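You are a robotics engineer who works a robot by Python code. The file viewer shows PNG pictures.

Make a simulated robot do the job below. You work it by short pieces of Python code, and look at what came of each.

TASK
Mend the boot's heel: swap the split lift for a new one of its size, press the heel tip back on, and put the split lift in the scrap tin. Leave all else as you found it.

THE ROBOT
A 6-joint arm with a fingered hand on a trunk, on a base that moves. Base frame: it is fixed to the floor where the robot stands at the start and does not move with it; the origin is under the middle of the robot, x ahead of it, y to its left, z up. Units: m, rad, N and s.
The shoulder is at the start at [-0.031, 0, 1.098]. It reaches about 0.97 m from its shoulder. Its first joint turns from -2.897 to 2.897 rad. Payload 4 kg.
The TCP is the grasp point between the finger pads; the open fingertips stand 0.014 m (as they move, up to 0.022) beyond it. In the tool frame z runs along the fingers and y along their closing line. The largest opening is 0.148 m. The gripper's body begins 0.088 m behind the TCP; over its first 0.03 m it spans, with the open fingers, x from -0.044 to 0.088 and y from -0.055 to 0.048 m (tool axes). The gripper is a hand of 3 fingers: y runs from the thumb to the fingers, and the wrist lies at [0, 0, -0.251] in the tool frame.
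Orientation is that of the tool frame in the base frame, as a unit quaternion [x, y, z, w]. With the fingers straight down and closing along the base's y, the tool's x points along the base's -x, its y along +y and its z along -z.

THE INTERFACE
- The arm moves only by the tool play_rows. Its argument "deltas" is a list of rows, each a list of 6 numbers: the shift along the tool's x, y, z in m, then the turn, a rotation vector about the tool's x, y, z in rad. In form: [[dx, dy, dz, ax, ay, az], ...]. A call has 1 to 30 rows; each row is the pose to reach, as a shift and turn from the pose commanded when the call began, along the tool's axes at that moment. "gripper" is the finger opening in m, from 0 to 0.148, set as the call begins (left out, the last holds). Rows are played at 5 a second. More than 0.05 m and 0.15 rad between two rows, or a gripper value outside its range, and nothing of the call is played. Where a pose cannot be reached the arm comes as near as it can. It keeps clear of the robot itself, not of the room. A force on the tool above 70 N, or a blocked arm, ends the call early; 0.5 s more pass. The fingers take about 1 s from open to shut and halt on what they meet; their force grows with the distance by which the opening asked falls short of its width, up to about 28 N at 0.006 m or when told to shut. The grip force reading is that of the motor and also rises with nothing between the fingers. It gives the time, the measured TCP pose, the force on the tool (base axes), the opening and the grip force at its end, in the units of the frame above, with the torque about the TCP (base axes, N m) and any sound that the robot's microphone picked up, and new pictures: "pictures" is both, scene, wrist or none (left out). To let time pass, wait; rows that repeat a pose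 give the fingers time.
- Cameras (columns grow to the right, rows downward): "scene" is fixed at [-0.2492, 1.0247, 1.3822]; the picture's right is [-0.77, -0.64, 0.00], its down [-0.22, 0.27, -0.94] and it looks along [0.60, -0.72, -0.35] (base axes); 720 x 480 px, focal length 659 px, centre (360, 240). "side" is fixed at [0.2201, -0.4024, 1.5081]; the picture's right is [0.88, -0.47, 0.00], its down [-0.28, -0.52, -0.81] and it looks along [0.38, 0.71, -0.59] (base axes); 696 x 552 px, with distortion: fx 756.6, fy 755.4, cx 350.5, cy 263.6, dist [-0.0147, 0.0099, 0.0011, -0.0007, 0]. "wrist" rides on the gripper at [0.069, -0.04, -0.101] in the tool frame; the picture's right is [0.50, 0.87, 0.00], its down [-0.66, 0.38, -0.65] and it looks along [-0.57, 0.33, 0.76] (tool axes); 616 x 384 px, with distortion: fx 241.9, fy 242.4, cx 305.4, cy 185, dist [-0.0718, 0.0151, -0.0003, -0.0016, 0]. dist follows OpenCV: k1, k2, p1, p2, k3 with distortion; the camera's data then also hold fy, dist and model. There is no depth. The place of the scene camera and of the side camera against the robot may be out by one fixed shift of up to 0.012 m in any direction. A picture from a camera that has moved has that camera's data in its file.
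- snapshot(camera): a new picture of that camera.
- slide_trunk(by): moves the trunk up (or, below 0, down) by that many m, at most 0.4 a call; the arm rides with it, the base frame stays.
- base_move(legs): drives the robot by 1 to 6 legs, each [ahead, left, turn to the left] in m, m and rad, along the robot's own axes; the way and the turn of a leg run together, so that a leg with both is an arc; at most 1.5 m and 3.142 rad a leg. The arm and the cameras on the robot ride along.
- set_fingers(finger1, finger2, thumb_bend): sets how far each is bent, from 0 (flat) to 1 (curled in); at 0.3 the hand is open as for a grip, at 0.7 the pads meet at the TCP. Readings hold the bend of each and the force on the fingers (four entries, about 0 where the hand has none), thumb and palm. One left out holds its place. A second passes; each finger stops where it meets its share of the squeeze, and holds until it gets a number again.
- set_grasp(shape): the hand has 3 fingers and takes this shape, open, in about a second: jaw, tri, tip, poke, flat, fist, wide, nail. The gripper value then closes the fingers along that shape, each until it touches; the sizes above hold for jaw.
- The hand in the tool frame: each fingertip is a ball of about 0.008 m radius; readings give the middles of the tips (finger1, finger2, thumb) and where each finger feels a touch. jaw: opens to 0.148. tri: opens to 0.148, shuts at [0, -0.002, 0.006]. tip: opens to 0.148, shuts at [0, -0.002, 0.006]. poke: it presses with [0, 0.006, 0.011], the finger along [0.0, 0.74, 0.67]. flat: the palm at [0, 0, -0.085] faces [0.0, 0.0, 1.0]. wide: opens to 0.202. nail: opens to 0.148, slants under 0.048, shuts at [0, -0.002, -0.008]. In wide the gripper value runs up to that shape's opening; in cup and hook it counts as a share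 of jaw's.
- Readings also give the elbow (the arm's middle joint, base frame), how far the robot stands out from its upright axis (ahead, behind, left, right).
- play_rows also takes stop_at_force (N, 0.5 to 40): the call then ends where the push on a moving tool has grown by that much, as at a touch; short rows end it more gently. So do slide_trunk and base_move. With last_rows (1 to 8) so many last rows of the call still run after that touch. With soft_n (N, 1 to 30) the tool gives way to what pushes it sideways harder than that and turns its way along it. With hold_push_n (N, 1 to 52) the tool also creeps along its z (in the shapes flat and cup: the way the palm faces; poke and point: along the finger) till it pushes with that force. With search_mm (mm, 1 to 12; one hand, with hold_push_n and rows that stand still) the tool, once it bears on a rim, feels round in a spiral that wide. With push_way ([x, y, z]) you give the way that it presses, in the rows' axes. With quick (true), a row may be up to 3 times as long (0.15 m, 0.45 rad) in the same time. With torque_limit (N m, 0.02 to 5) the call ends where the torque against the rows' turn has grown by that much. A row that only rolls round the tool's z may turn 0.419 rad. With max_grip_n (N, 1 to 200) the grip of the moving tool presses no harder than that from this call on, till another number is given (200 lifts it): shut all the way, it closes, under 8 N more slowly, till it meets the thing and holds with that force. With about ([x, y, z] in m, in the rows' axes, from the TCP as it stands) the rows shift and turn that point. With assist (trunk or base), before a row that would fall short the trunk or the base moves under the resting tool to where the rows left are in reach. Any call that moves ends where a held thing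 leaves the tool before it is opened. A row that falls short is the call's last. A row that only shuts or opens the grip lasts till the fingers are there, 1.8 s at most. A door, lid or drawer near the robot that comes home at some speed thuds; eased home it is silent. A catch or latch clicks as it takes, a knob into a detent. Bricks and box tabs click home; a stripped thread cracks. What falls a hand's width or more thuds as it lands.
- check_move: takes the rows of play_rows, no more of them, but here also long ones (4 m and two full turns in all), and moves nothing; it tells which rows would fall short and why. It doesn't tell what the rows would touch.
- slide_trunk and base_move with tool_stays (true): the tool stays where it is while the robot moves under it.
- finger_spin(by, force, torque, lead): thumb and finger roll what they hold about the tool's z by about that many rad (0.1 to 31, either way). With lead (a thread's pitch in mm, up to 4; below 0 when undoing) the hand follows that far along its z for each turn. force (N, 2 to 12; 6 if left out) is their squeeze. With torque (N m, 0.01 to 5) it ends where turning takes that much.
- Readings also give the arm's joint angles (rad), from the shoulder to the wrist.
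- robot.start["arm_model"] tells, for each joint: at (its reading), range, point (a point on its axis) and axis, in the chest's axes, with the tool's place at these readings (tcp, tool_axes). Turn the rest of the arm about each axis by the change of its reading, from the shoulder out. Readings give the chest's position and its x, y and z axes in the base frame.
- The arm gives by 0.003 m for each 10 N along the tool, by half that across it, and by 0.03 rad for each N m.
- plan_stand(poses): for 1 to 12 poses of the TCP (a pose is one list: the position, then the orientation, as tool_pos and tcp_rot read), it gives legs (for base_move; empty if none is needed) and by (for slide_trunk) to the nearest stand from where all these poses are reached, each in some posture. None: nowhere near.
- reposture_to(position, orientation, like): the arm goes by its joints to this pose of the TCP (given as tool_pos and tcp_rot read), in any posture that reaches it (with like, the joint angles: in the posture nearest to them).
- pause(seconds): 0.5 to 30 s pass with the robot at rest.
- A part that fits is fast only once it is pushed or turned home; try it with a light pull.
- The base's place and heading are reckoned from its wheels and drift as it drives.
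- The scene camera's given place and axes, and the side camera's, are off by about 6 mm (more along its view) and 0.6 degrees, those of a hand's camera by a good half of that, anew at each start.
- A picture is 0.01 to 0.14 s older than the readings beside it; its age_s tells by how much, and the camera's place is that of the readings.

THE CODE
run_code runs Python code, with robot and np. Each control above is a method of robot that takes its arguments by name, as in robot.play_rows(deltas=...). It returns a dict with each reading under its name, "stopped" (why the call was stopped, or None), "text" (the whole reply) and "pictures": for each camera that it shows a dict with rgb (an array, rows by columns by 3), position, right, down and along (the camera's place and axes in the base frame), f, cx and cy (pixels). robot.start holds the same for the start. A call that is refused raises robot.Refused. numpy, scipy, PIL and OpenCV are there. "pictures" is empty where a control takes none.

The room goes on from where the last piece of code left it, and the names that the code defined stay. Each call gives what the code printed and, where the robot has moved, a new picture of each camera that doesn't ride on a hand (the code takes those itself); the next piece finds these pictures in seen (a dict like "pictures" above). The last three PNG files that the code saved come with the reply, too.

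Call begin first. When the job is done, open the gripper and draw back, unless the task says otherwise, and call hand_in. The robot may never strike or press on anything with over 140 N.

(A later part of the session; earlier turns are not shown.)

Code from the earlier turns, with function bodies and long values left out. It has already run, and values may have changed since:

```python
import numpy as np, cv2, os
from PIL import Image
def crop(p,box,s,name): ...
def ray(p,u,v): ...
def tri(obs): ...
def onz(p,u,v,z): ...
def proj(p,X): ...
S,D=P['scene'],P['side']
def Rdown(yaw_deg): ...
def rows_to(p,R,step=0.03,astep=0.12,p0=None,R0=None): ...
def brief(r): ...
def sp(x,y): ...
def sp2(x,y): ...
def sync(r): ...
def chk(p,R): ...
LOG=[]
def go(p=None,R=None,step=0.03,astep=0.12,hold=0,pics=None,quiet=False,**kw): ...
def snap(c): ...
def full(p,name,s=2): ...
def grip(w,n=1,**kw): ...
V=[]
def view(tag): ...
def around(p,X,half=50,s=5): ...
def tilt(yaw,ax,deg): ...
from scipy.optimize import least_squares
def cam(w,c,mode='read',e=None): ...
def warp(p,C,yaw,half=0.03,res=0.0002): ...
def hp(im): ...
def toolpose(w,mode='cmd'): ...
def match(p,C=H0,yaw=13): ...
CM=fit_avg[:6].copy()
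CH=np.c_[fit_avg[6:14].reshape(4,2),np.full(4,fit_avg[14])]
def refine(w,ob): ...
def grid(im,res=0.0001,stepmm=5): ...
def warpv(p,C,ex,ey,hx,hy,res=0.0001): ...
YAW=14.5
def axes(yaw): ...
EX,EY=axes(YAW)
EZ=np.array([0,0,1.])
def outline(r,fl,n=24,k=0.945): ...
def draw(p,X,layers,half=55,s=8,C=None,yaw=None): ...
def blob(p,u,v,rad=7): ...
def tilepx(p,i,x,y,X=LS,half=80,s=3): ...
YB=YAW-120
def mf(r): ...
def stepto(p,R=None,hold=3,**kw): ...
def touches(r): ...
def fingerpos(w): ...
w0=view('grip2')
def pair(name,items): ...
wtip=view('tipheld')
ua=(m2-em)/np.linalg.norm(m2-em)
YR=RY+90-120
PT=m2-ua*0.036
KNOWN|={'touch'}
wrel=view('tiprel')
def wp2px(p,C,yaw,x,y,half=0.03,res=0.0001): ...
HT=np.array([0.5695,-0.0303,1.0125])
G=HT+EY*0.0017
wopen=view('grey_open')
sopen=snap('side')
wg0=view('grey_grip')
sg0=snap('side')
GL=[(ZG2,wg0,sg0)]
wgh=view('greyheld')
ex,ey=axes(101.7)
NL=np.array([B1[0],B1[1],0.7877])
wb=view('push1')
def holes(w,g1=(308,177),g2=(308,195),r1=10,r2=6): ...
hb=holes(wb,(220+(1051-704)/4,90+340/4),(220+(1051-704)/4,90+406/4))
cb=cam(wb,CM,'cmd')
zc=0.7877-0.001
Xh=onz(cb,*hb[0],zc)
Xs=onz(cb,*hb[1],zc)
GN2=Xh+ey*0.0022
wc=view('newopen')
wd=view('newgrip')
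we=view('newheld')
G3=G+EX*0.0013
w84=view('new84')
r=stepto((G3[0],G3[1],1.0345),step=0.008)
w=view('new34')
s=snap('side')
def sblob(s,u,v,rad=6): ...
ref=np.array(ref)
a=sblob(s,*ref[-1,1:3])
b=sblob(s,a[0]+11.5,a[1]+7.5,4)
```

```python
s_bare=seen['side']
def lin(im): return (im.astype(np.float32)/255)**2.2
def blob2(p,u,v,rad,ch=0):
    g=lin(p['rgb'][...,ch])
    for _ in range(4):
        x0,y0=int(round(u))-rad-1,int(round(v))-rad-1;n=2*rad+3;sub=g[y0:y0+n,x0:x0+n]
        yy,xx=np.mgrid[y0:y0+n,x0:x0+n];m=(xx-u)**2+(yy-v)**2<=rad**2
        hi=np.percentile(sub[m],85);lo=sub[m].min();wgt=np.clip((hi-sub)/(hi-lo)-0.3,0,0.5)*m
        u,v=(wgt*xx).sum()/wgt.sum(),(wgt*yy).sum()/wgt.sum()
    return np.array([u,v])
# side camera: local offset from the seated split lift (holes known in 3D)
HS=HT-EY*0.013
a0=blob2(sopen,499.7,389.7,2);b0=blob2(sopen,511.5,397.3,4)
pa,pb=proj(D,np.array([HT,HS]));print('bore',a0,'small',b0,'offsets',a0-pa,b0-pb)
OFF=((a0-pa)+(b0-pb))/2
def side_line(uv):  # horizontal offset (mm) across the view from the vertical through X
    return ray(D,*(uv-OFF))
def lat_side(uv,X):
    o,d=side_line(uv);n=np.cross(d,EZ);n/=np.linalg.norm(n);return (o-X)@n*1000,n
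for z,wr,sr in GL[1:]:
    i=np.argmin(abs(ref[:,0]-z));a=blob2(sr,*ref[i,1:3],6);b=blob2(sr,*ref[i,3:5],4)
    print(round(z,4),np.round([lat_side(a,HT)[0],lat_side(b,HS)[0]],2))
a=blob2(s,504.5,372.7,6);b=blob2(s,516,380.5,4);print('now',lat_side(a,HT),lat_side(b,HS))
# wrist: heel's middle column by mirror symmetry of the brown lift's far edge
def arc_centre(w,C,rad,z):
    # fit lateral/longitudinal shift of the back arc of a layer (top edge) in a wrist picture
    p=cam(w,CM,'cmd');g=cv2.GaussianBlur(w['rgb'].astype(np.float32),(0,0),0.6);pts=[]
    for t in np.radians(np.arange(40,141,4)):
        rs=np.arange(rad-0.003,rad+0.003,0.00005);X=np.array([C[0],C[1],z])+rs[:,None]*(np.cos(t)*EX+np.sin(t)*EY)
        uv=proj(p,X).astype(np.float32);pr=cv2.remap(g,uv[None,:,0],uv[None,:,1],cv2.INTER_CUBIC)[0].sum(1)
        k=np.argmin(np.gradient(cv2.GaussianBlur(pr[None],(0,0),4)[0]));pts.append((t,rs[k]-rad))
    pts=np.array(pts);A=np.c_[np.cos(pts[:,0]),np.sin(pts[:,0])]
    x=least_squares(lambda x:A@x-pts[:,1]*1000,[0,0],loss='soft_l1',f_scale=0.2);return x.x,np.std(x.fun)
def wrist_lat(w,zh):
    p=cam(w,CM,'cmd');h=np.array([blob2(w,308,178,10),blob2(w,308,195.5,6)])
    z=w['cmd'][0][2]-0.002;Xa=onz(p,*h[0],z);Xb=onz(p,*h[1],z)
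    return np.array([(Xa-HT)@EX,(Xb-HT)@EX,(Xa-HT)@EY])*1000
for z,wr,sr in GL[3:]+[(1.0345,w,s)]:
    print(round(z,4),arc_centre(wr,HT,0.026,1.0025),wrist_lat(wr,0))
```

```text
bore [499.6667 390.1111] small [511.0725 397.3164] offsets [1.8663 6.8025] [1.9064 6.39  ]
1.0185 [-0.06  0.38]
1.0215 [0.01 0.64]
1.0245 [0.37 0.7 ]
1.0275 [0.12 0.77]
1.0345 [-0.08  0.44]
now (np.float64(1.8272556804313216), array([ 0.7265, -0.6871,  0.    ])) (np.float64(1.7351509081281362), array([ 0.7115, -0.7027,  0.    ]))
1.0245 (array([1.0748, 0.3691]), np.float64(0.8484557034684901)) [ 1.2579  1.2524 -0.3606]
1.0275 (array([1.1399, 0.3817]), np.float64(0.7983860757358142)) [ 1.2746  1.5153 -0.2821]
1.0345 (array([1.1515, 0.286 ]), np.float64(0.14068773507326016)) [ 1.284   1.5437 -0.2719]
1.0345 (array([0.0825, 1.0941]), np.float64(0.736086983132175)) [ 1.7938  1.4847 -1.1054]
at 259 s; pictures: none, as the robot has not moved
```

```python
def bgshift(w,wr,box=(255,85,360,128)):
    x0,y0,x1,y1=box
    def prep(q): 
        g=np.log(q['rgb'].astype(np.float32).mean(2)+8);return cv2.GaussianBlur(g,(0,0),0.8)-cv2.GaussianBlur(g,(0,0),4)
    Tm=prep(wr)[y0:y1,x0:x1];Wm=np.array([[1,0,x0],[0,1,y0]],np.float32)
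    cc,Wm=cv2.findTransformECC(Tm,prep(w),Wm,cv2.MOTION_TRANSLATION,(3,100,1e-6),None,1)
    return Wm[:,2]-[x0,y0],cc
print(bgshift(w,GL[-1][1],(258,80,358,122)))
def measure(k):
    w=view('m');s=snap('side');z,wr,sr=GL[k];i=np.argmin(abs(ref[:,0]-z))
    a=blob2(s,*ref[i,1:3],6);b=blob2(s,a[0]+11.7,a[1]+7.8,4)
    ls=np.array([lat_side(a,HT)[0],lat_side(b,HS)[0]])
    sh,cc=bgshift(w,wr,(258,85,358,126));h=np.array([blob2(w,308,178,10),blob2(w,308,195.5,6)]);hr=np.array([blob2(wr,308,178,10),blob2(wr,308,195.5,6)])
    dx=(h-hr)[:,0]*0.130/242*1000-sh[0]*0.150/242*1000
    print('side lat',ls,'(ref 0.1,0.55) dv',a[1]-ref[i,2],'wrist dEX',dx,'bg',sh,round(cc,2),'hole',(h-hr).ravel())
    dn=(ls-[0.05,0.45]).mean();de=dx.mean();dy=(dn-0.524*de)/-0.848
    print('offset EX %.2f EY %.2f mm'%(de,dy));return w,s,de,dy
G3=G3-EX*0.0010+EY*0.0010
r=stepto((G3[0],G3[1],1.0275),step=0.003)
w,s,de,dy=measure(4)
pair('a.png',[GL[4][1:],(w,s)])
```

```text
(array([-3.1725, -1.2608]), 0.9617207987279359)
cmd [ 0.5691 -0.0276  1.0275] meas [0.5677, -0.029, 1.0272] F [-0.01 -0.34  0.01] M [-0.01, 0.03, 0.01] ff [10.9, 12.1, 0.1, 0.1, 9.7, 0.0] w 0.0424  []
side lat [0.1071 0.2131] (ref 0.1,0.55) dv -0.708827220569674 wrist dEX [-0.3195 -0.6435] bg [-0.533  0.684] 0.99 hole [-1.2098  1.1701 -1.8129  1.1175]
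offset EX -0.48 EY -0.19 mm
at 260 s; pictures: scene, side, a.png
```

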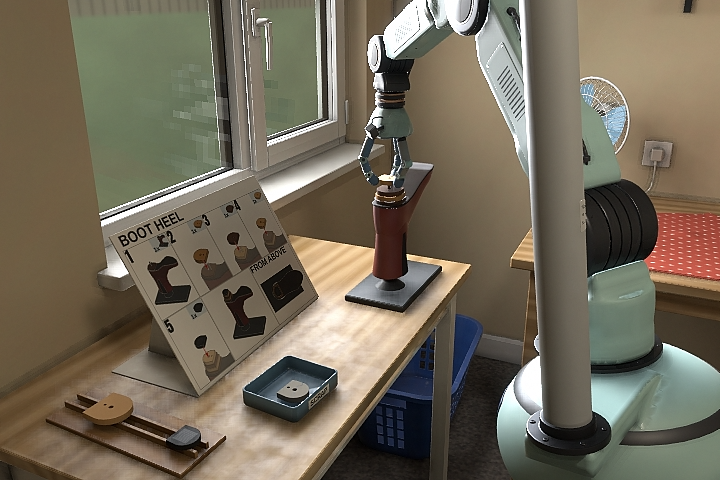

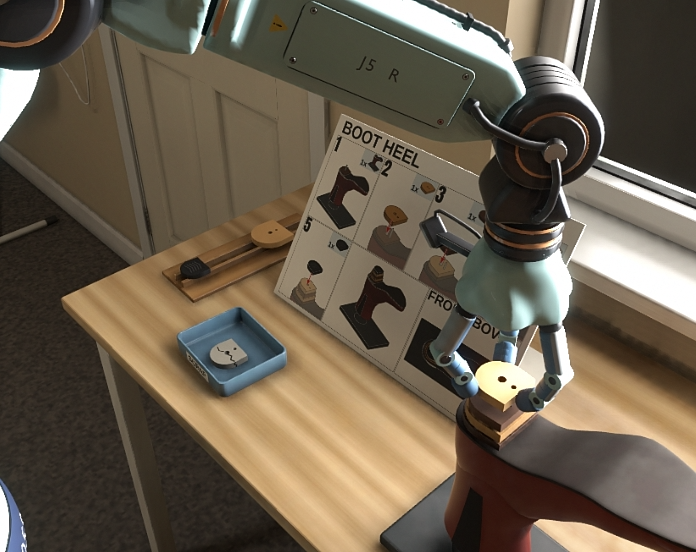

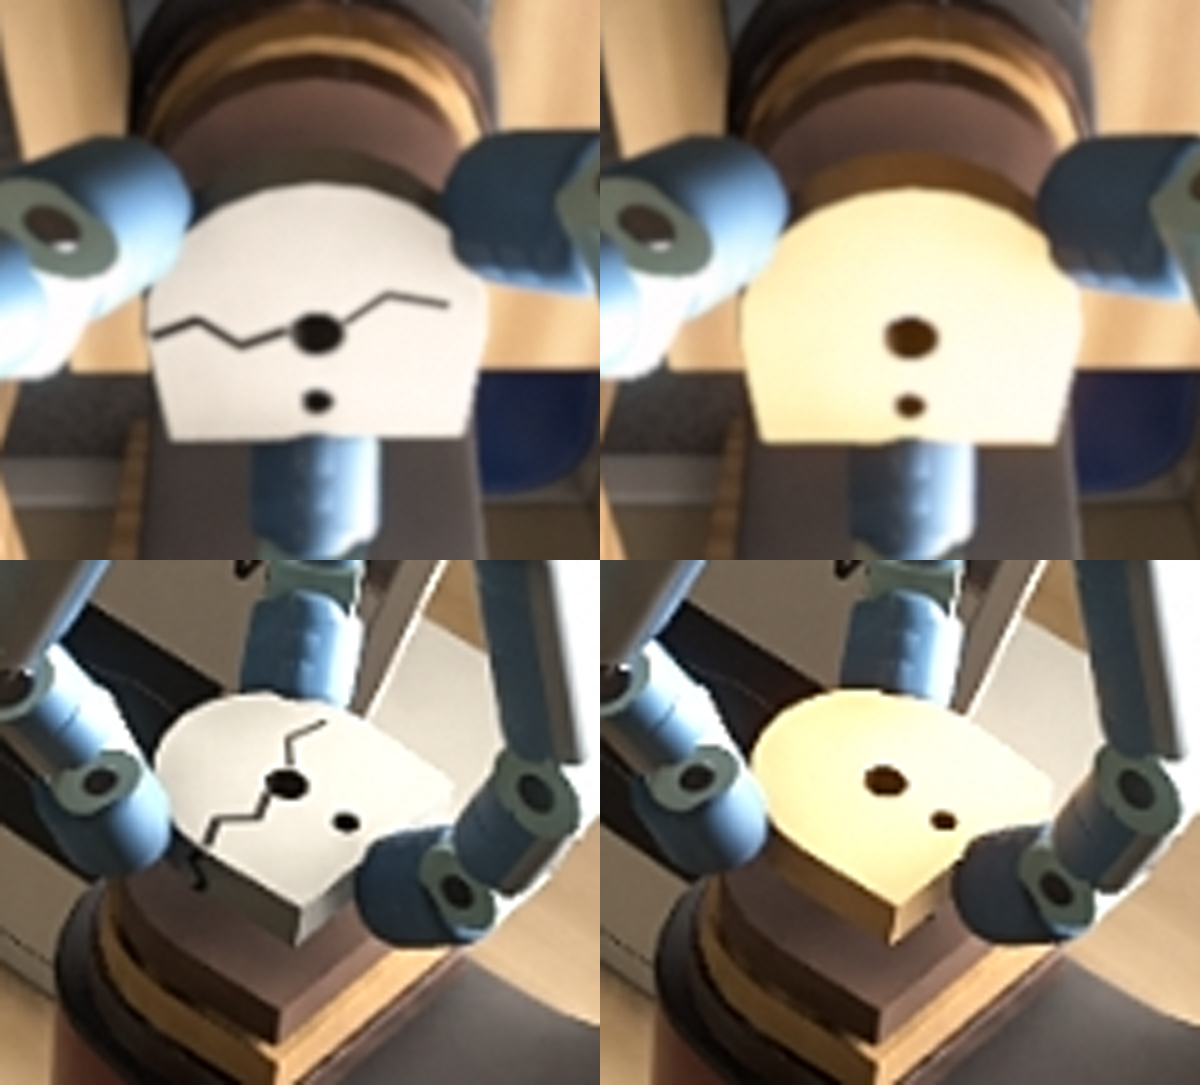

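```python
G3=G3+EX*0.0002
z=1.026
while z>1.011:
    r=stepto((G3[0],G3[1],z),hold=2)
    if mf(r)[2]>2.0: break
    z-=0.001
touches(r)
w=view('newdown');s=snap('side')
pair('a.png',[(wg0,sg0),(w,s)])
```

```text
cmd [ 0.5693 -0.0276  1.026 ] meas [0.5681, -0.0277, 1.0263] F [-0.08 -0.17 -0.12] M [-0.01, 0.0, -0.01] ff [10.9, 12.1, 0.1, 0.1, 9.6, 0.0] w 0.0424  []
cmd [ 0.5693 -0.0276  1.025 ] meas [0.5685, -0.0276, 1.0234] F [ 0.55 -0.04 -0.05] M [-0.02, 0.02, 0.0] ff [10.9, 12.1, 0.0, 0.1, 9.7, 0.1] w 0.0424  []
cmd [ 0.5693 -0.0276  1.024 ] meas [0.5692, -0.0283, 1.0243] F [ 0.07 -0.12 -0.53] M [0.04, -0.02, 0.01] ff [10.8, 12.1, 0.0, 0.0, 9.7, 0.1] w 0.0424  []
cmd [ 0.5693 -0.0276  1.023 ] meas [0.5684, -0.0277, 1.0235] F [-0.11 -0.02 -0.12] M [0.02, 0.03, -0.01] ff [10.6, 12.1, 0.0, 0.1, 9.9, 0.0] w 0.0424  []
cmd [ 0.5693 -0.0276  1.022 ] meas [0.5688, -0.0279, 1.0229] F [-0.28  0.38  0.07] M [0.0, 0.03, 0.0] ff [10.1, 12.1, 0.1, 0.1, 10.3, 0.0] w 0.0424  []
cmd [ 0.5693 -0.0276  1.021 ] meas [0.5692, -0.0276, 1.0209] F [-0.41 -0.04  0.09] M [0.0, -0.02, -0.03] ff [10.4, 12.1, 0.0, 0.0, 10.1, 0.1] w 0.0424  []
cmd [ 0.5693 -0.0276  1.02  ] meas [0.5681, -0.028, 1.0188] F [ 0.4  -0.24 -0.37] M [-0.03, 0.05, -0.02] ff [10.8, 12.0, 0.0, 0.0, 9.6, 0.1] w 0.0424  []
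cmd [ 0.5693 -0.0276  1.019 ] meas [0.5686, -0.0272, 1.0196] F [-0.81 -0.48 -0.51] M [0.01, 0.02, 0.02] ff [10.3, 12.2, 0.0, 0.1, 10.0, 0.0] w 0.0424  []
cmd [ 0.5693 -0.0276  1.018 ] meas [0.5688, -0.0272, 1.0171] F [-0.5  -0.83 -0.24] M [0.01, 0.02, -0.03] ff [10.6, 12.1, 0.1, 0.2, 9.7, 0.0] w 0.0424  []
cmd [ 0.5693 -0.0276  1.017 ] meas [0.5693, -0.0273, 1.0176] F [ 0.   -1.76  0.23] M [0.05, 0.0, -0.01] ff [10.3, 11.7, 0.0, 0.1, 9.2, 0.1] w 0.0424  []
cmd [ 0.5693 -0.0276  1.016 ] meas [0.5683, -0.0279, 1.0156] F [-0.26 -0.34 -0.44] M [0.03, 0.01, 0.01] ff [10.5, 11.7, 0.0, 0.1, 9.3, 0.1] w 0.0424  []
cmd [ 0.5693 -0.0276  1.015 ] meas [0.569, -0.0269, 1.0147] F [ 0.87 -0.19  0.73] M [-0.02, -0.01, 0.03] ff [10.8, 12.1, 0.1, 0.0, 9.1, 0.0] w 0.0424  []
cmd [ 0.5693 -0.0276  1.014 ] meas [0.5685, -0.0272, 1.0144] F [1.33 0.37 2.18] M [0.01, -0.05, 0.02] ff [12.2, 12.2, 0.0, 0.0, 9.0, 0.0] w 0.0427  []
tips [[0.0236, 0.0136, 0.0053], [-0.0249, 0.0135, 0.0061], [0.0003, -0.0287, 0.0052]] r [27.2 28.3 28.7] w 0.0427 g 11.7 ff [12.2, 12.2, 0.0, 0.0, 9.0, 0.0] F [1.33 0.37 2.18] M [0.01, -0.05, 0.02]
  touch [[0.0192, 0.0116, 0.0066], [-0.0199, 0.0123, 0.0061], [-0.0014, -0.0217, 0.0052]] ['r22.4 zt6.6 zw1.0074', 'r23.4 zt6.1 zw1.0079', 'r21.7 zt5.2 zw1.0088']
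at 270 s; pictures: scene, side, a.png
```

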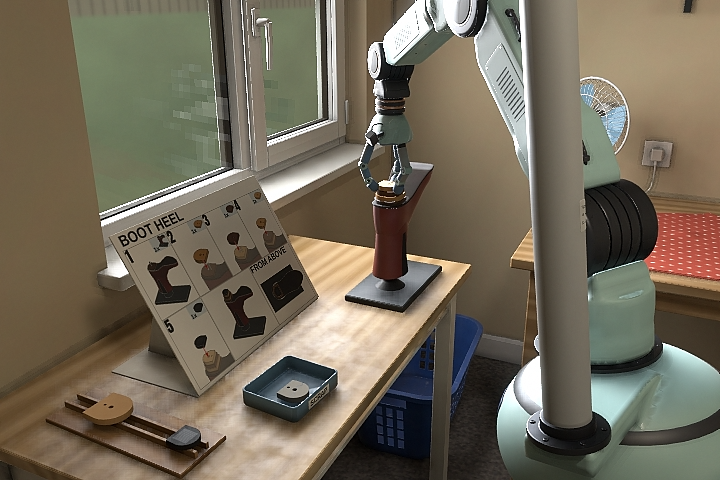

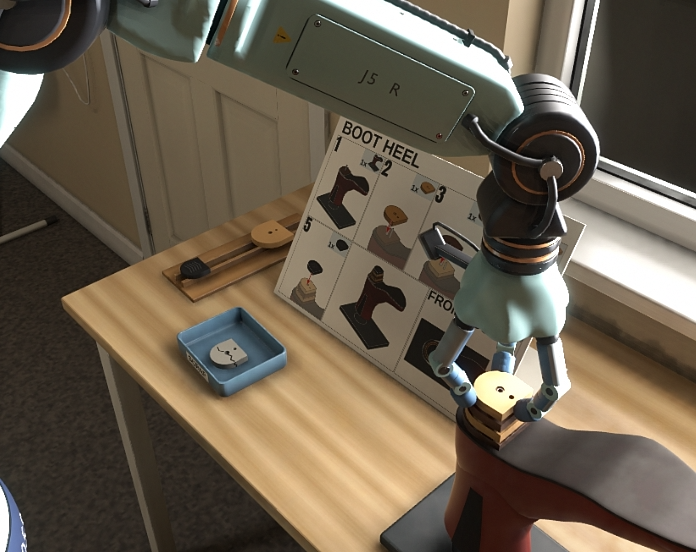

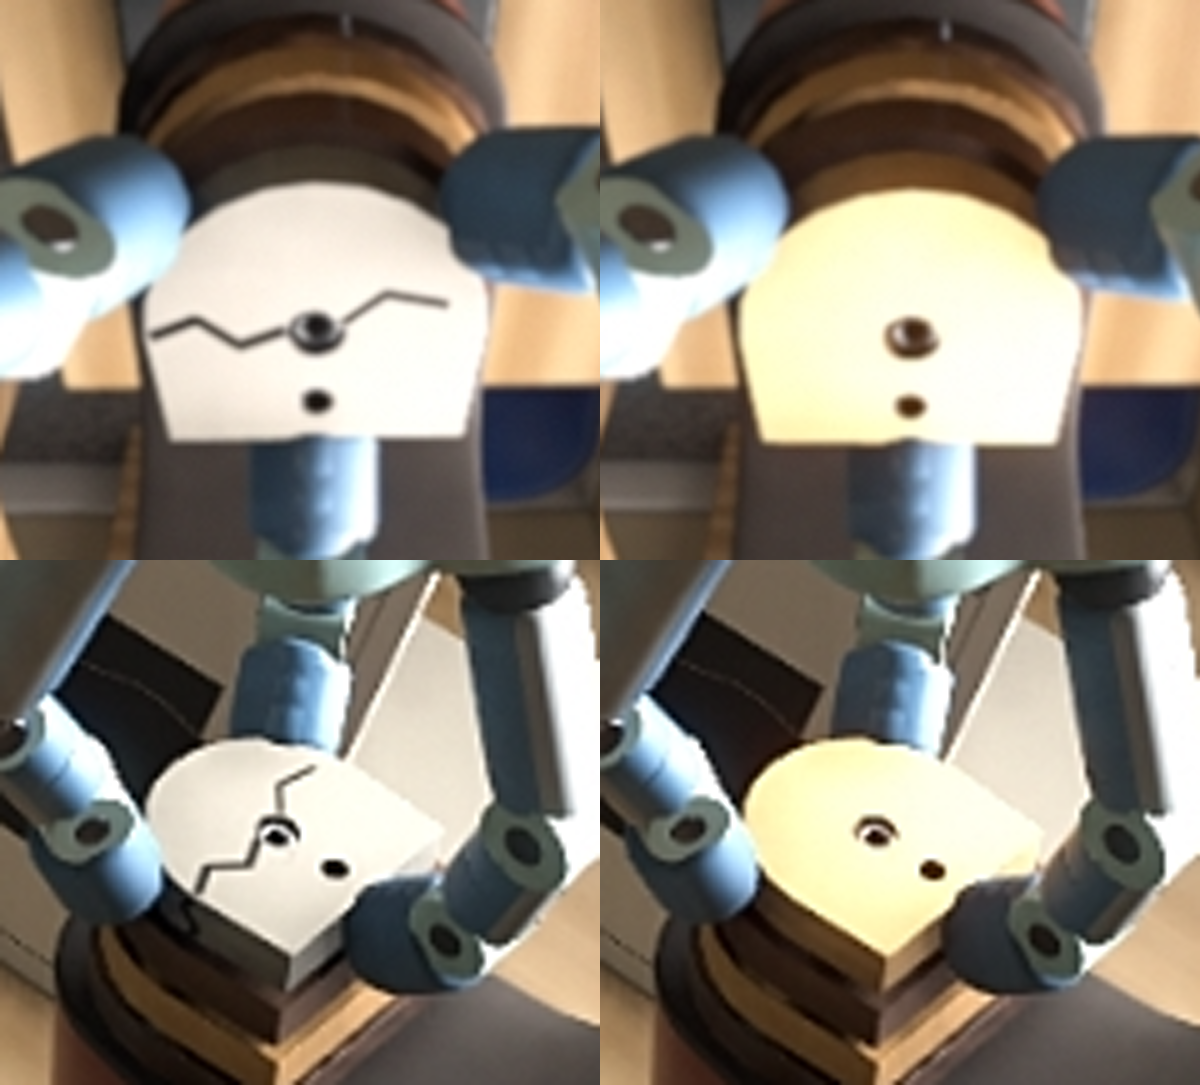

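```python
r=stepto((G3[0],G3[1],1.0146),hold=1)
r=grip(0.0,2,max_grip_n=4)
r=grip(0.062,4);touches(r);print([l for l in r['text'].split('\n') if 'heard' in l])
r=stepto((G[0],G[1],1.0145),hold=2)
w=view('newrel');s=snap('side');snew=s
print(blob2(s,511.2,397.3,4),blob2(sopen,511.2,397.3,4),blob2(w,308,195,6),blob2(wopen,308,195,6))
pair('a.png',[(wopen,sopen),(w,s)])
r=stepto((G[0],G[1],1.06),step=0.008,hold=2)
s=snap('side');s_new_clear=s;crop(s,(450,350,560,460),8,'b.png')
```

```text
cmd [ 0.5693 -0.0276  1.0146] meas [0.5688, -0.0271, 1.0144] F [ 1.2 -0.1  0.6] M [0.02, -0.03, 0.05] ff [11.8, 12.2, 0.0, 0.1, 10.0, 0.1] w 0.0428  []
tips [[0.0333, 0.0193, 0.0064], [-0.0338, 0.0202, 0.006], [0.0001, -0.0389, 0.0064]] r [38.5 39.4 38.9] w 0.0609 g 0.0 ff [0.1, 0.1, 0.0, 0.0, 0.1, 0.0] F [0.09 0.14 0.27] M [0.0, -0.01, 0.0]
[]
cmd [ 0.5691 -0.0287  1.0145] meas [0.5681, -0.0283, 1.0155] F [ 0.04 -0.27 -0.28] M [0.02, 0.03, -0.03] ff [0.1, 0.0, 0.0, 0.0, 0.1, 0.1] w 0.0609  []
[510.9645 397.0821] [511.0725 397.3164] [308.4297 194.6621] [307.6744 194.5964]
cmd [ 0.5691 -0.0287  1.06  ] meas [0.5677, -0.0287, 1.0621] F [ 0.06 -0.5  -0.1 ] M [0.03, 0.0, -0.03] ff [0.0, 0.1, 0.0, 0.0, 0.0, 0.1] w 0.0609  []
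at 276 s; pictures: scene, side, a.png, b.png
```

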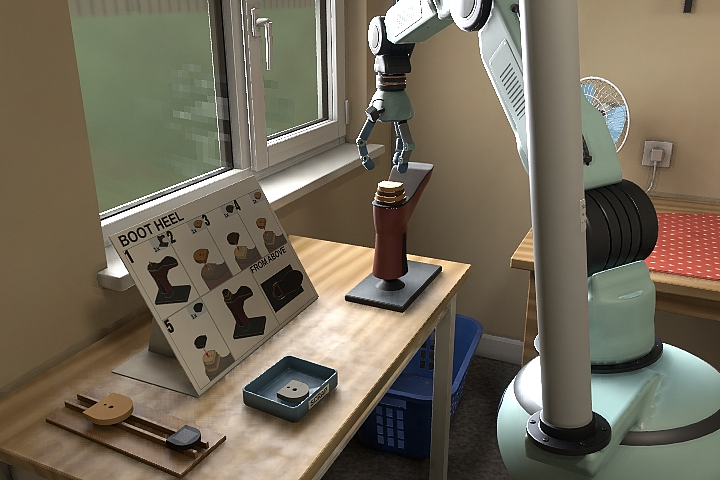

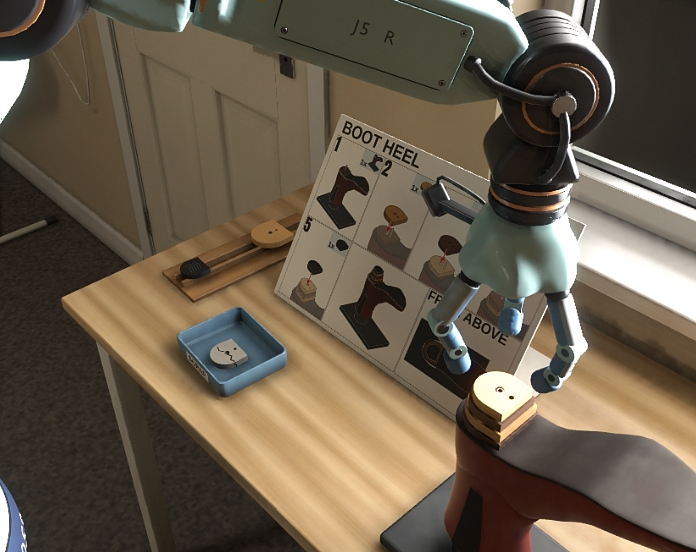

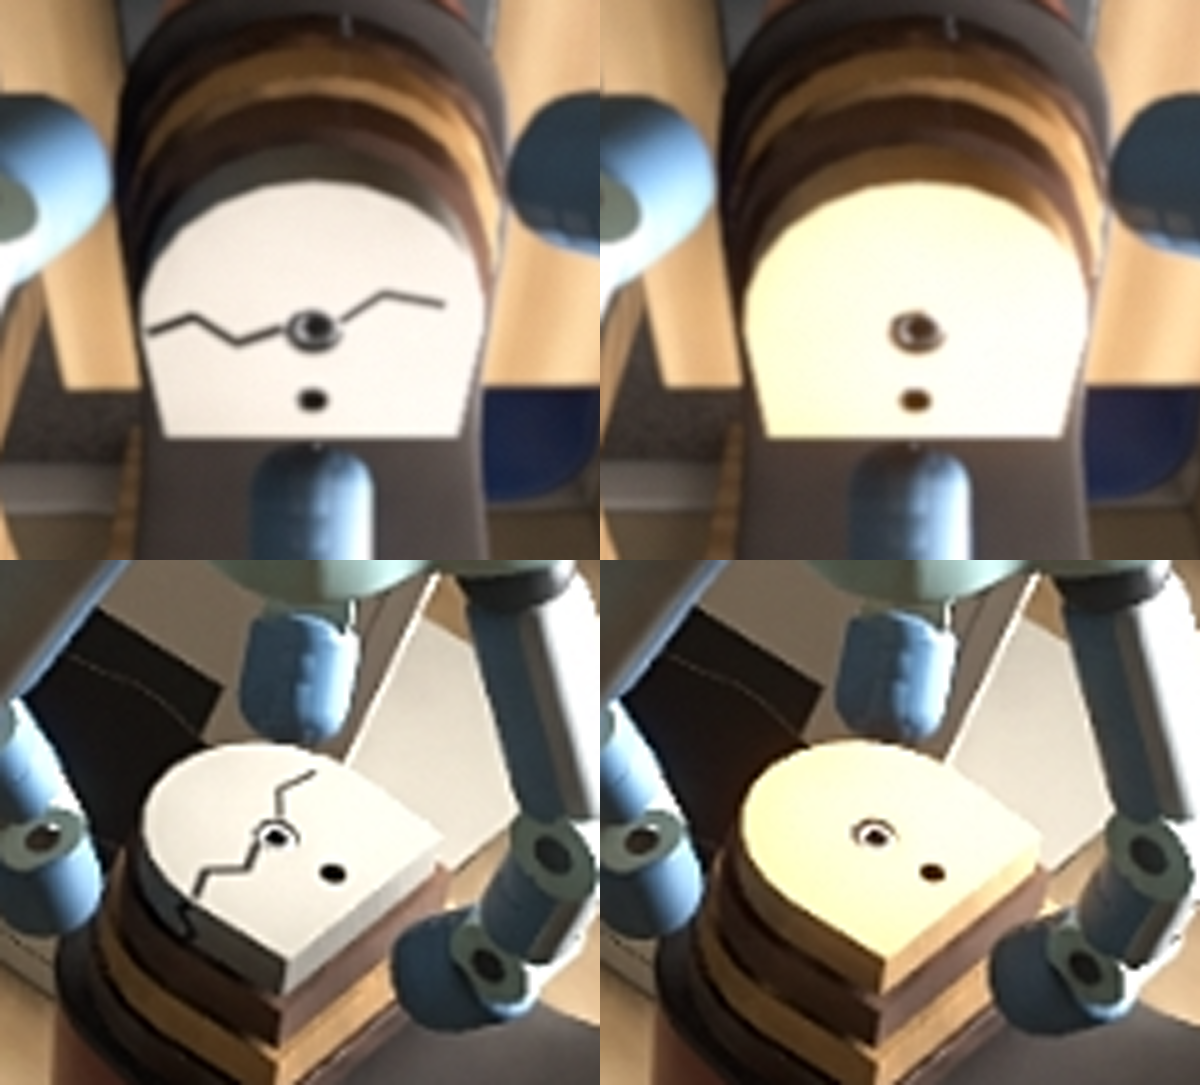

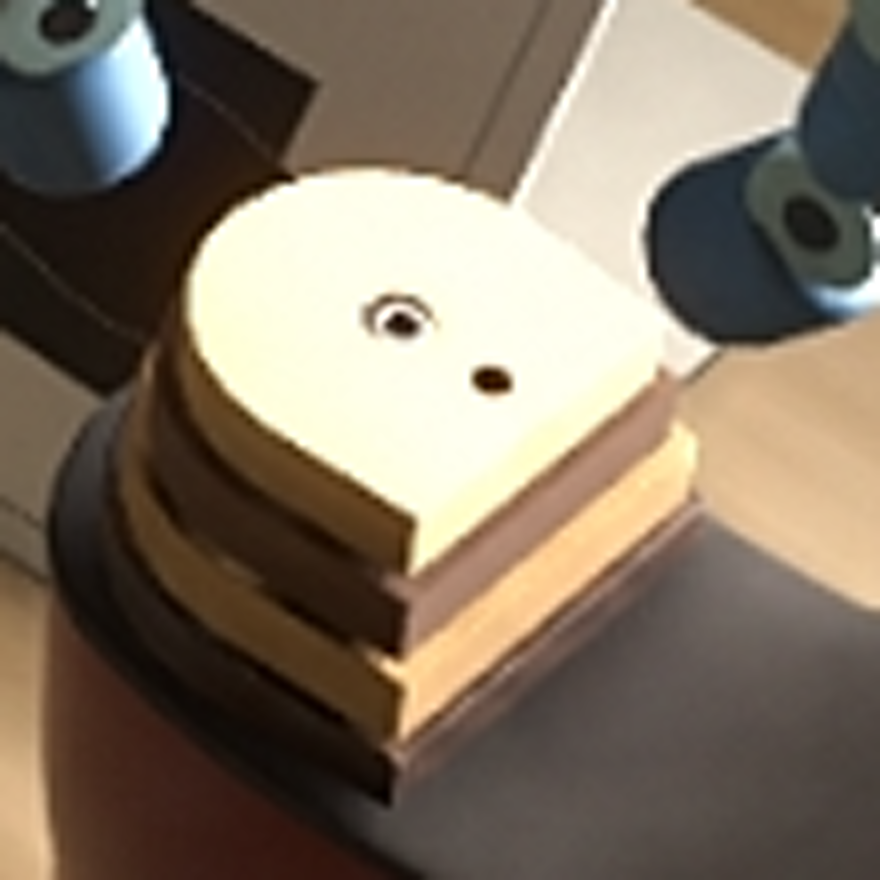

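```python
go((G[0],G[1],1.10),quiet=True)
go((0.46,0.22,1.10),Rdown(-75),quiet=True)
go((PT[0],PT[1],0.90),Rdown(YR),quiet=True)
r=stepto((PT[0],PT[1],0.82),step=0.015,gripper=0.054)
r=stepto((PT[0],PT[1],0.7885),step=0.005)
w=view('tipopen')
def chev(w,wr,box=(282,158,334,198)):
    x0,y0,x1,y1=box
    def prep(q): 
        g=np.log(q['rgb'].astype(np.float32).mean(2)+8);return cv2.GaussianBlur(g,(0,0),0.6)-cv2.GaussianBlur(g,(0,0),3)
    Tm=prep(wr)[y0:y1,x0:x1];g=prep(w)
    m=cv2.matchTemplate(g[y0-12:y1+12,x0-12:x1+12],Tm,cv2.TM_CCOEFF_NORMED);ml=cv2.minMaxLoc(m)[3]
    Wm=np.array([[1,0,x0-12+ml[0]],[0,1,y0-12+ml[1]]],np.float32)
    cc,Wm=cv2.findTransformECC(Tm,g,Wm,cv2.MOTION_AFFINE,(3,100,1e-6),None,1)
    c=np.array([(x1-x0)/2,(y1-y0)/2]);return Wm[:,:2]@c+Wm[:,2]-c-[x0,y0],Wm[:,:2].ravel(),cc
print(chev(w,wrel),chev(w,w0),chev(wtip,w0))
Image.fromarray(np.hstack([cv2.resize(q['rgb'][70:260,220:396],None,fx=4,fy=4,interpolation=cv2.INTER_CUBIC) for q in (wrel,w)])).save('a.png')
```

```text
cmd [0.4601 0.5887 0.82  ] meas [0.4588, 0.59, 0.8204] F [-0.1   0.26 -0.3 ] M [0.0, -0.02, -0.01] ff [0.0, 0.1, 0.1, 0.0, 0.0, 0.0] w 0.0518  []
cmd [0.4601 0.5887 0.7885] meas [0.4598, 0.589, 0.791] F [-0.47 -0.05  0.79] M [0.01, -0.01, -0.01] ff [0.0, 0.0, 0.0, 0.0, 0.0, 0.0] w 0.0518  []
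Traceback (most recent call last):
  File "code45", line 17, in <module>
    print(chev(w,wrel),chev(w,w0),chev(wtip,w0))
          ~~~~^^^^^^^^
  File "code45", line 15, in chev
    cc,Wm=cv2.findTransformECC(Tm,g,Wm,cv2.MOTION_AFFINE,(3,100,1e-6),None,1)
          ~~~~~~~~~~~~~~~~~~~~^^^^^^^^^^^^^^^^^^^^^^^^^^^^^^^^^^^^^^^^^^^^^^^
cv2.error: OpenCV(4.12.0) /io/opencv/modules/video/src/ecc.cpp:589: error: (-7:Iterations do not converge) The algorithm stopped before its convergence. The correlation is going to be minimized. Images may be uncorrelated or non-overlapped in function 'findTransformECC'
at 286 s; pictures: scene, side
```

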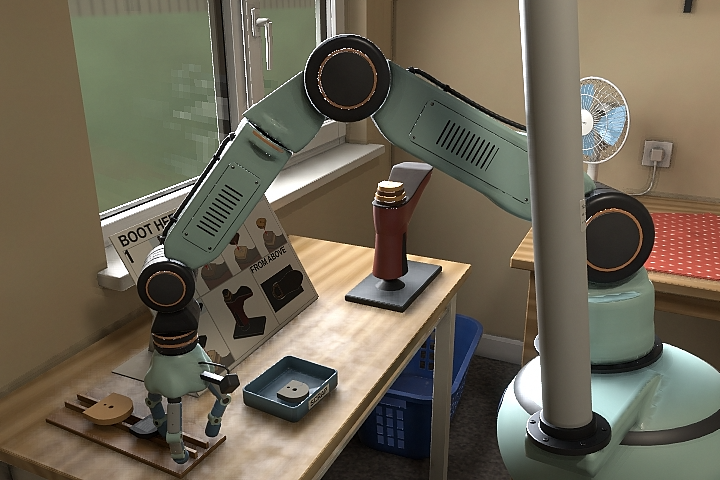

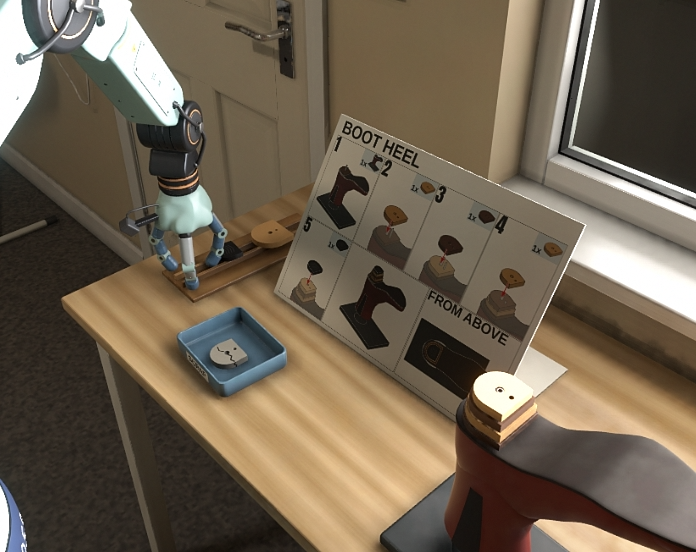

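```python
crop(w,(180,60,436,330),4,'a.png');crop(seen['scene'],(70,380,240,480),7,'b.png');crop(seen['side'],(150,200,310,310),7,'c.png')
for r in LOG[-5:]: print(r['clock'],r['tool_pos'],r['contact_force'],r['gripper_width'],[l for l in r['text'].split('\n') if l.split(':')[0] not in KNOWN or 'touch' in l])
```

```text
276.3 [0.5683, -0.0301, 1.1016] [-0.7, 0.1, 0.5] 0.0609 []
278.8 [0.4581, 0.2199, 1.1017] [1.3, -0.4, -0.4] 0.0609 []
282.0 [0.4578, 0.59, 0.9028] [0.7, 0.0, 0.3] 0.0609 []
283.8 [0.4588, 0.59, 0.8204] [0.3, -0.5, -0.4] 0.0518 []
286.1 [0.4598, 0.589, 0.791] [-0.3, -0.4, 0.8] 0.0518 []
at 286 s; pictures: a.png, b.png, c.png
```

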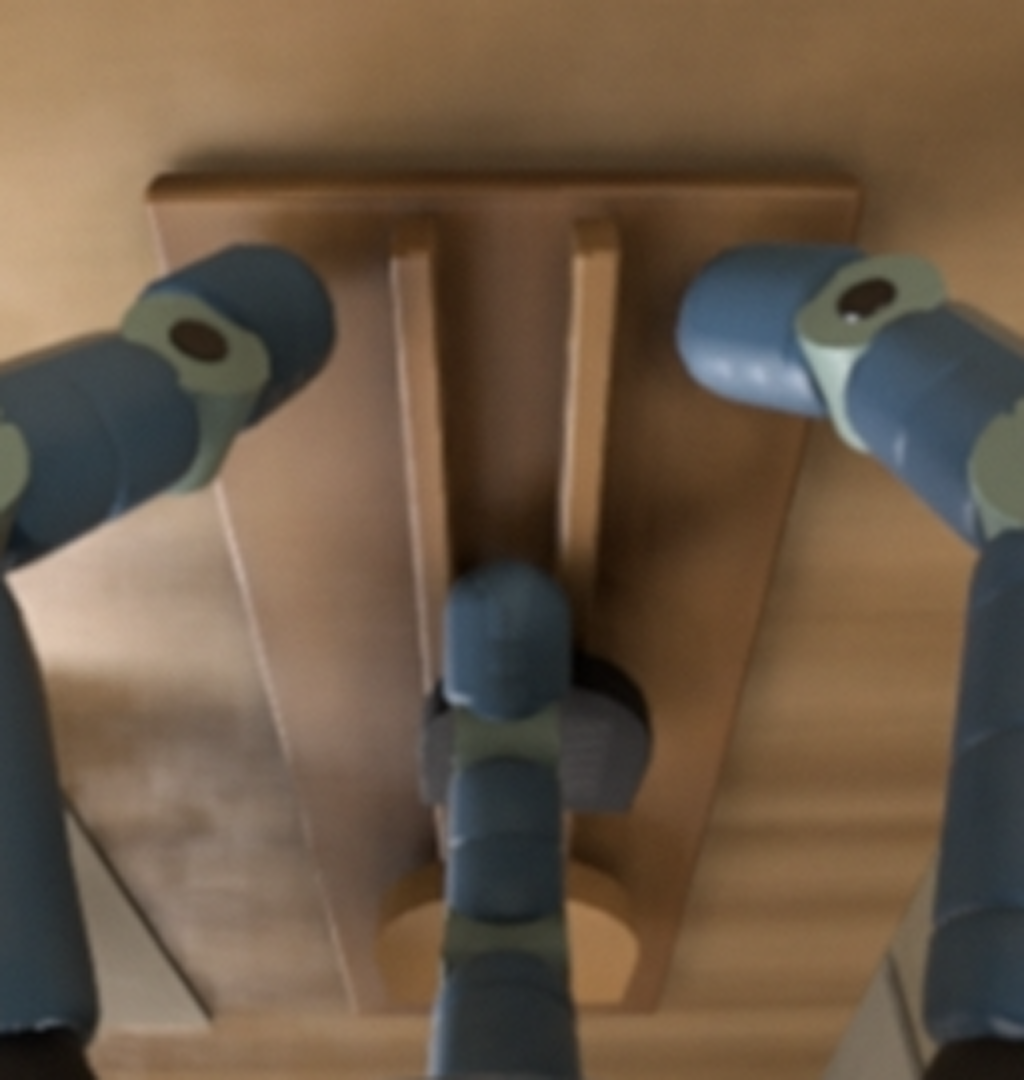

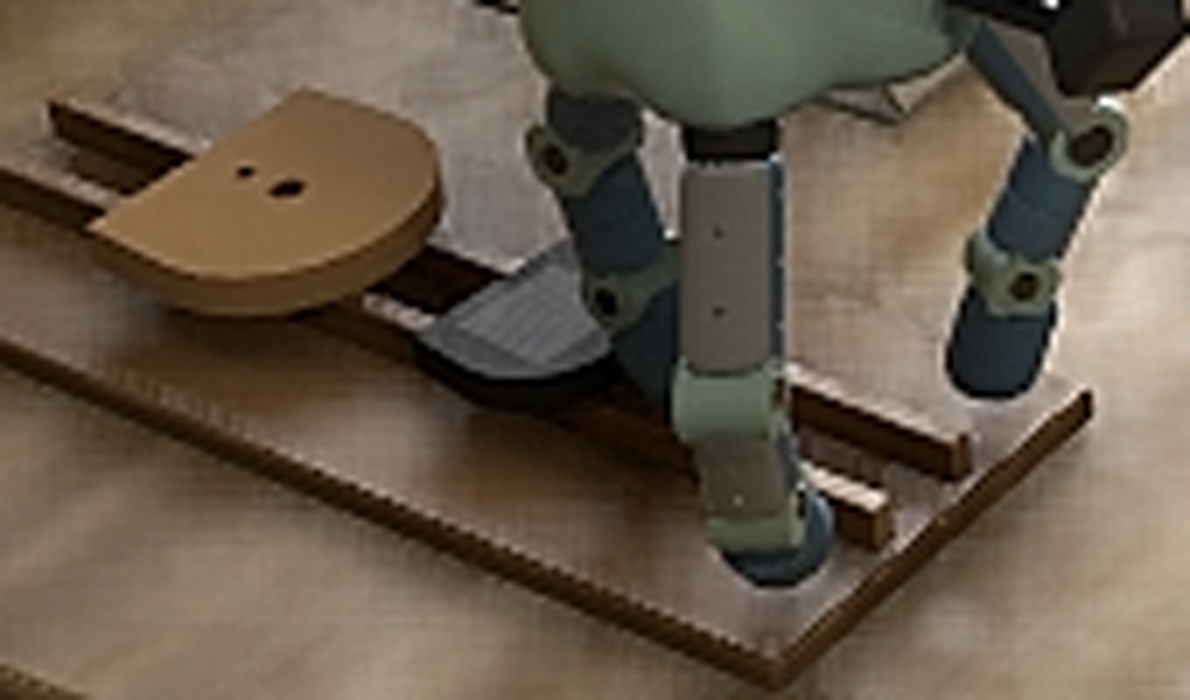

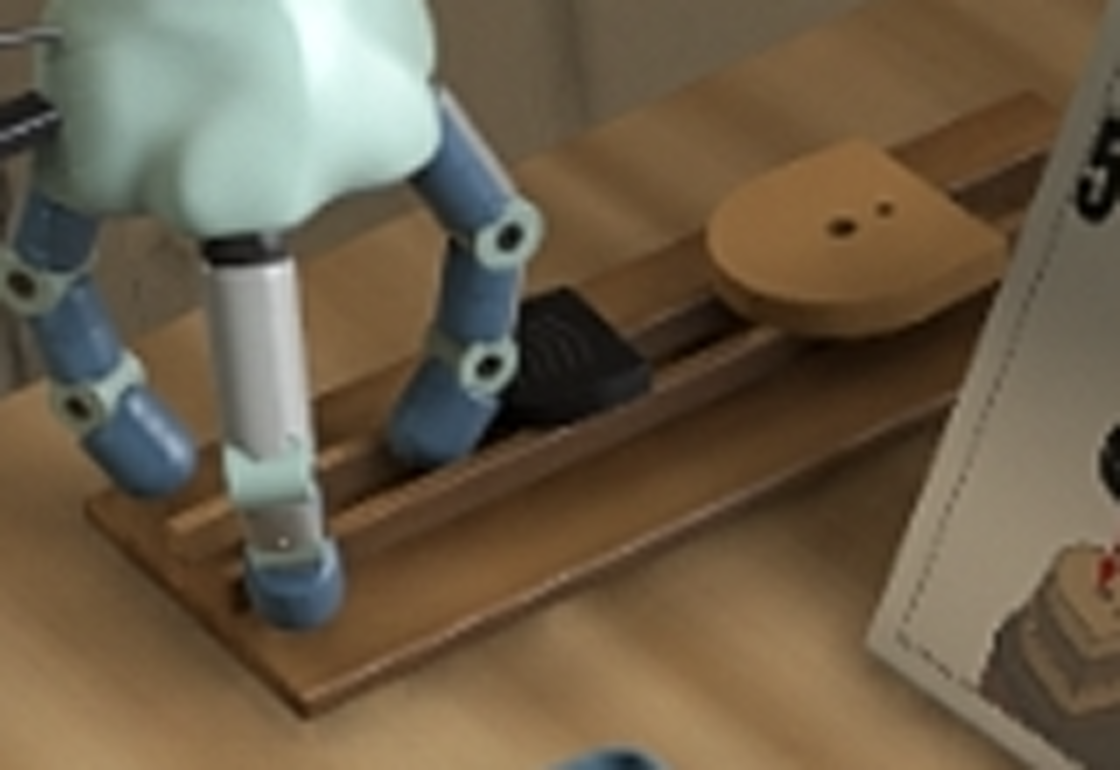

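```python
r=stepto((PT[0],PT[1],0.83),step=0.005)
p=PT+ua*0.066
r=stepto((p[0],p[1],0.83),step=0.02)
w1_=view('tipfind');
r=robot.pause(seconds=3)
w2_=view('tipfind2')
def findtip(w,C,yaw,mode='cmd'):
    p=cam(w,CM,mode);px,cc=match(p,C,yaw)
    Xs=np.array([onz(p,u,v,C[2]) for u,v in px])
    A=CH[:,:2]-HT[:2];B=Xs[:,:2]
    Am=A-A.mean(0);Bm=B-B.mean(0);th=np.arctan2((Am[:,0]*Bm[:,1]-Am[:,1]*Bm[:,0]).sum(),(Am*Bm).sum())
    Rm=np.array([[np.cos(th),-np.sin(th)],[np.sin(th),np.cos(th)]]);sc=np.sqrt((Bm**2).sum()/(Am**2).sum())
    return np.r_[B.mean(0)-Rm@A.mean(0),C[2]],YAW+np.degrees(th),sc,cc
ZTR=0.7880-0.0028
C0=np.array([p[0],p[1],ZTR])
for q in (w1_,w2_): print(findtip(q,C0,101.7))
print('was',findtip([v for v in V if v['tag']=='tiponrail'][0],np.array([PT[0],PT[1],ZTR]),101.7))
Image.fromarray(grid(warp(cam(w2_,CM,'cmd'),C0,101.7,half=0.07,res=0.00015)[0],0.00015,5)).save('a.png')
```

```text
cmd [0.4601 0.5887 0.83  ] meas [0.459, 0.589, 0.8313] F [0.06 0.35 0.45] M [-0.02, -0.03, -0.01] ff [0.1, 0.1, 0.1, 0.0, 0.0, 0.0] w 0.0524  []
cmd [0.5247 0.6022 0.83  ] meas [0.523, 0.603, 0.8312] F [0.06 0.15 0.01] M [-0.01, -0.01, -0.02] ff [0.0, 0.0, 0.0, 0.0, 0.0, 0.0] w 0.0518  []
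(array([0.5291, 0.6079, 0.7852]), np.float64(97.51753984877404), np.float64(1.0118623476339004), 0.9714459009674298)
(array([0.529 , 0.6078, 0.7852]), np.float64(97.46991269044094), np.float64(1.0129435855871538), 0.9725981161117718)
was (array([0.4642, 0.5895, 0.7852]), np.float64(101.10860065791596), np.float64(1.0077846298188555), 0.9730359021400383)
at 293 s; pictures: scene, side, a.png
```

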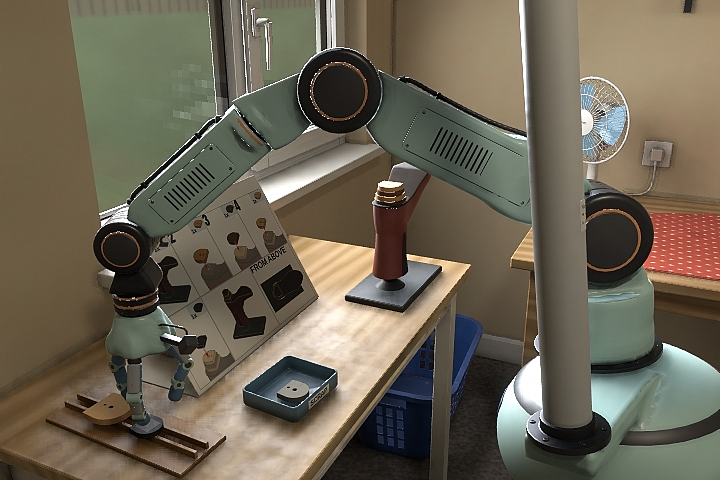

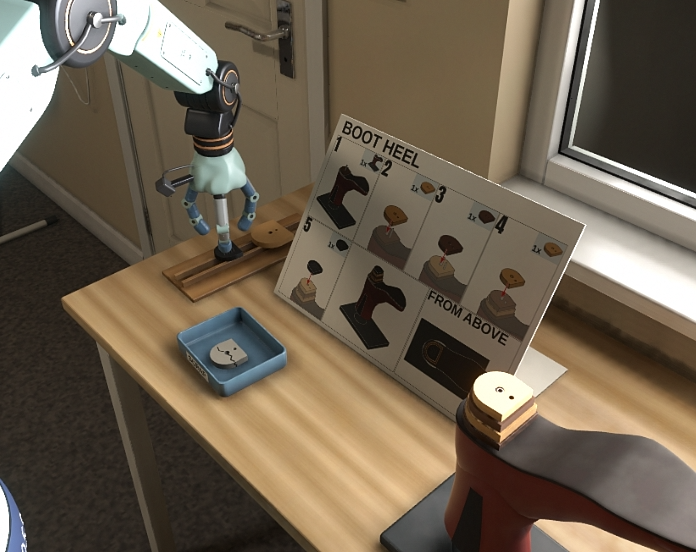

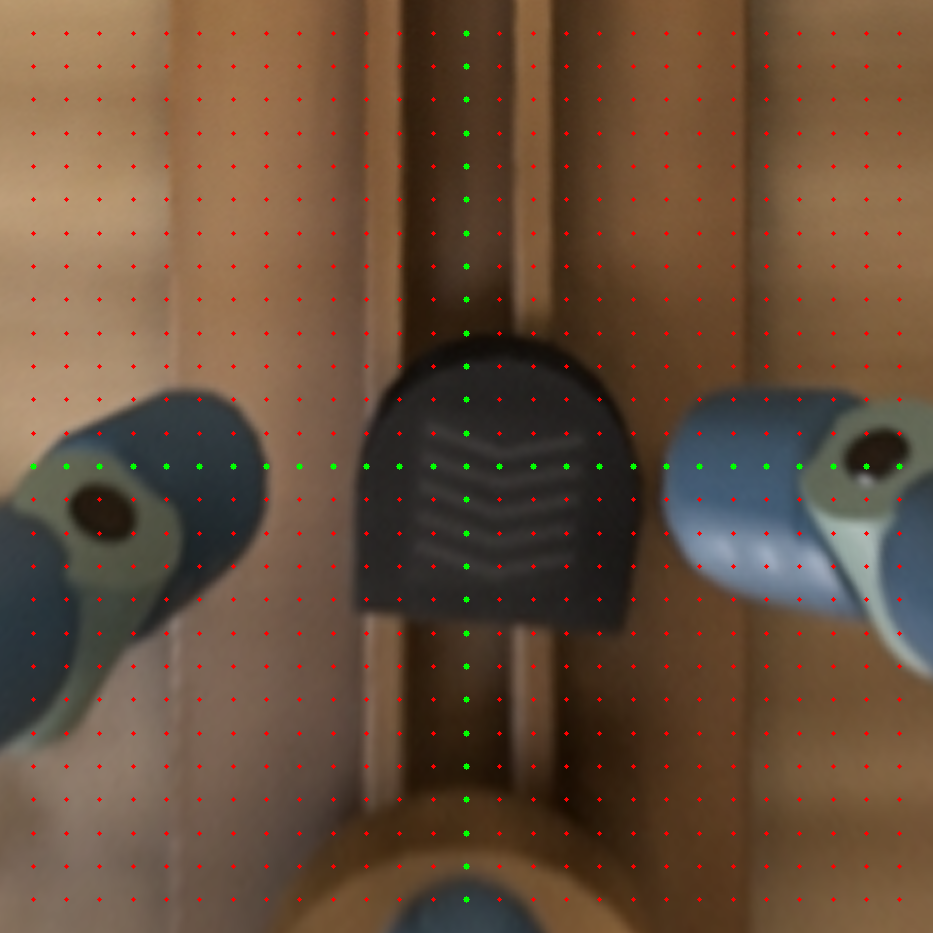

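```python
Xt=np.array([0.5290,0.6078,0])-np.array([0.0041,0.0008,0])
along=(Xt-PT*[1,1,0])@ua;pc=PT+ua*(along-0.003);print(along,pc)
r=grip(0.057,3);touches(r)
r=stepto((pc[0],pc[1],0.803),step=0.006,hold=1)
r=stepto((pc[0],pc[1],0.7932),step=0.002);touches(r)
wa=view('tc0')
for wd_ in (0.051,0.046,0.041):
    r=grip(wd_,3,max_grip_n=3);touches(r)
wb=view('tc1')
r=grip(0.052,3)
wc=view('tc2');print(findtip(wc,np.array([pc[0],pc[1],ZTR]),101.7))
Image.fromarray(np.hstack([cv2.resize(q['rgb'][90:260,230:386],None,fx=4,fy=4,interpolation=cv2.INTER_CUBIC) for q in (wa,wb,wc)])).save('a.png')
```

```text
0.06719349847201483 [0.5229 0.6018 0.7777]
tips [[0.0311, 0.0181, 0.0068], [-0.0305, 0.0177, 0.0063], [-0.0006, -0.0361, 0.0066]] r [36.  35.3 36.1] w 0.0542 g 0.1 ff [0.1, 0.1, 0.0, 0.0, 0.0, 0.0] F [-0.08 -0.3  -0.14] M [-0.01, -0.02, 0.0]
cmd [0.5229 0.6018 0.803 ] meas [0.5207, 0.6023, 0.8036] F [-0.1 -0.2  0.1] M [-0.02, -0.02, 0.04] ff [0.0, 0.1, 0.0, 0.0, 0.0, 0.0] w 0.0542  []
cmd [0.5229 0.6018 0.7932] meas [0.5219, 0.6026, 0.7953] F [-0.08 -0.11 -0.06] M [-0.02, 0.0, 0.0] ff [0.0, 0.0, 0.0, 0.0, 0.0, 0.1] w 0.0542  []
tips [[0.0311, 0.0181, 0.0068], [-0.0305, 0.0177, 0.0063], [-0.0006, -0.0361, 0.0066]] r [36.  35.3 36.1] w 0.0542 g 0.0 ff [0.0, 0.0, 0.0, 0.0, 0.0, 0.1] F [-0.08 -0.11 -0.06] M [-0.02, 0.0, 0.0]
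tips [[0.0298, 0.0176, 0.0058], [-0.0283, 0.017, 0.0053], [-0.0011, -0.0325, 0.0065]] r [34.6 33.  32.5] w 0.0518 g 0.0 ff [0.0, 0.0, 0.0, 0.0, 0.1, 0.0] F [ 0.11  0.19 -0.17] M [-0.01, 0.0, 0.04]
tips [[0.0278, 0.0168, 0.0061], [-0.0268, 0.0156, 0.0062], [-0.0001, -0.0308, 0.0058]] r [32.5 31.  30.8] w 0.0461 g 0.1 ff [0.1, 0.0, 0.1, 0.1, 0.0, 0.0] F [-0.14  0.15  0.33] M [0.0, -0.02, 0.02]
tips [[0.0251, 0.0131, 0.0048], [-0.0259, 0.0146, 0.0052], [0.0001, -0.027, 0.0053]] r [28.3 29.7 27. ] w 0.0432 g 3.2 ff [1.9, 1.8, 0.0, 0.1, 0.1, 0.0] F [-0.12  0.14 -0.34] M [0.03, 0.01, -0.01]
  touch [[0.0193, 0.0129, 0.0067], [-0.0197, 0.0103, 0.0059], None] ['r23.2 zt6.7 zw0.7865', 'r22.2 zt5.9 zw0.7873', '-']
(array([0.5266, 0.6053, 0.7852]), np.float64(94.32007314238506), np.float64(1.0115938162316374), 0.9685846587874938)
at 302 s; pictures: scene, side, a.png
```

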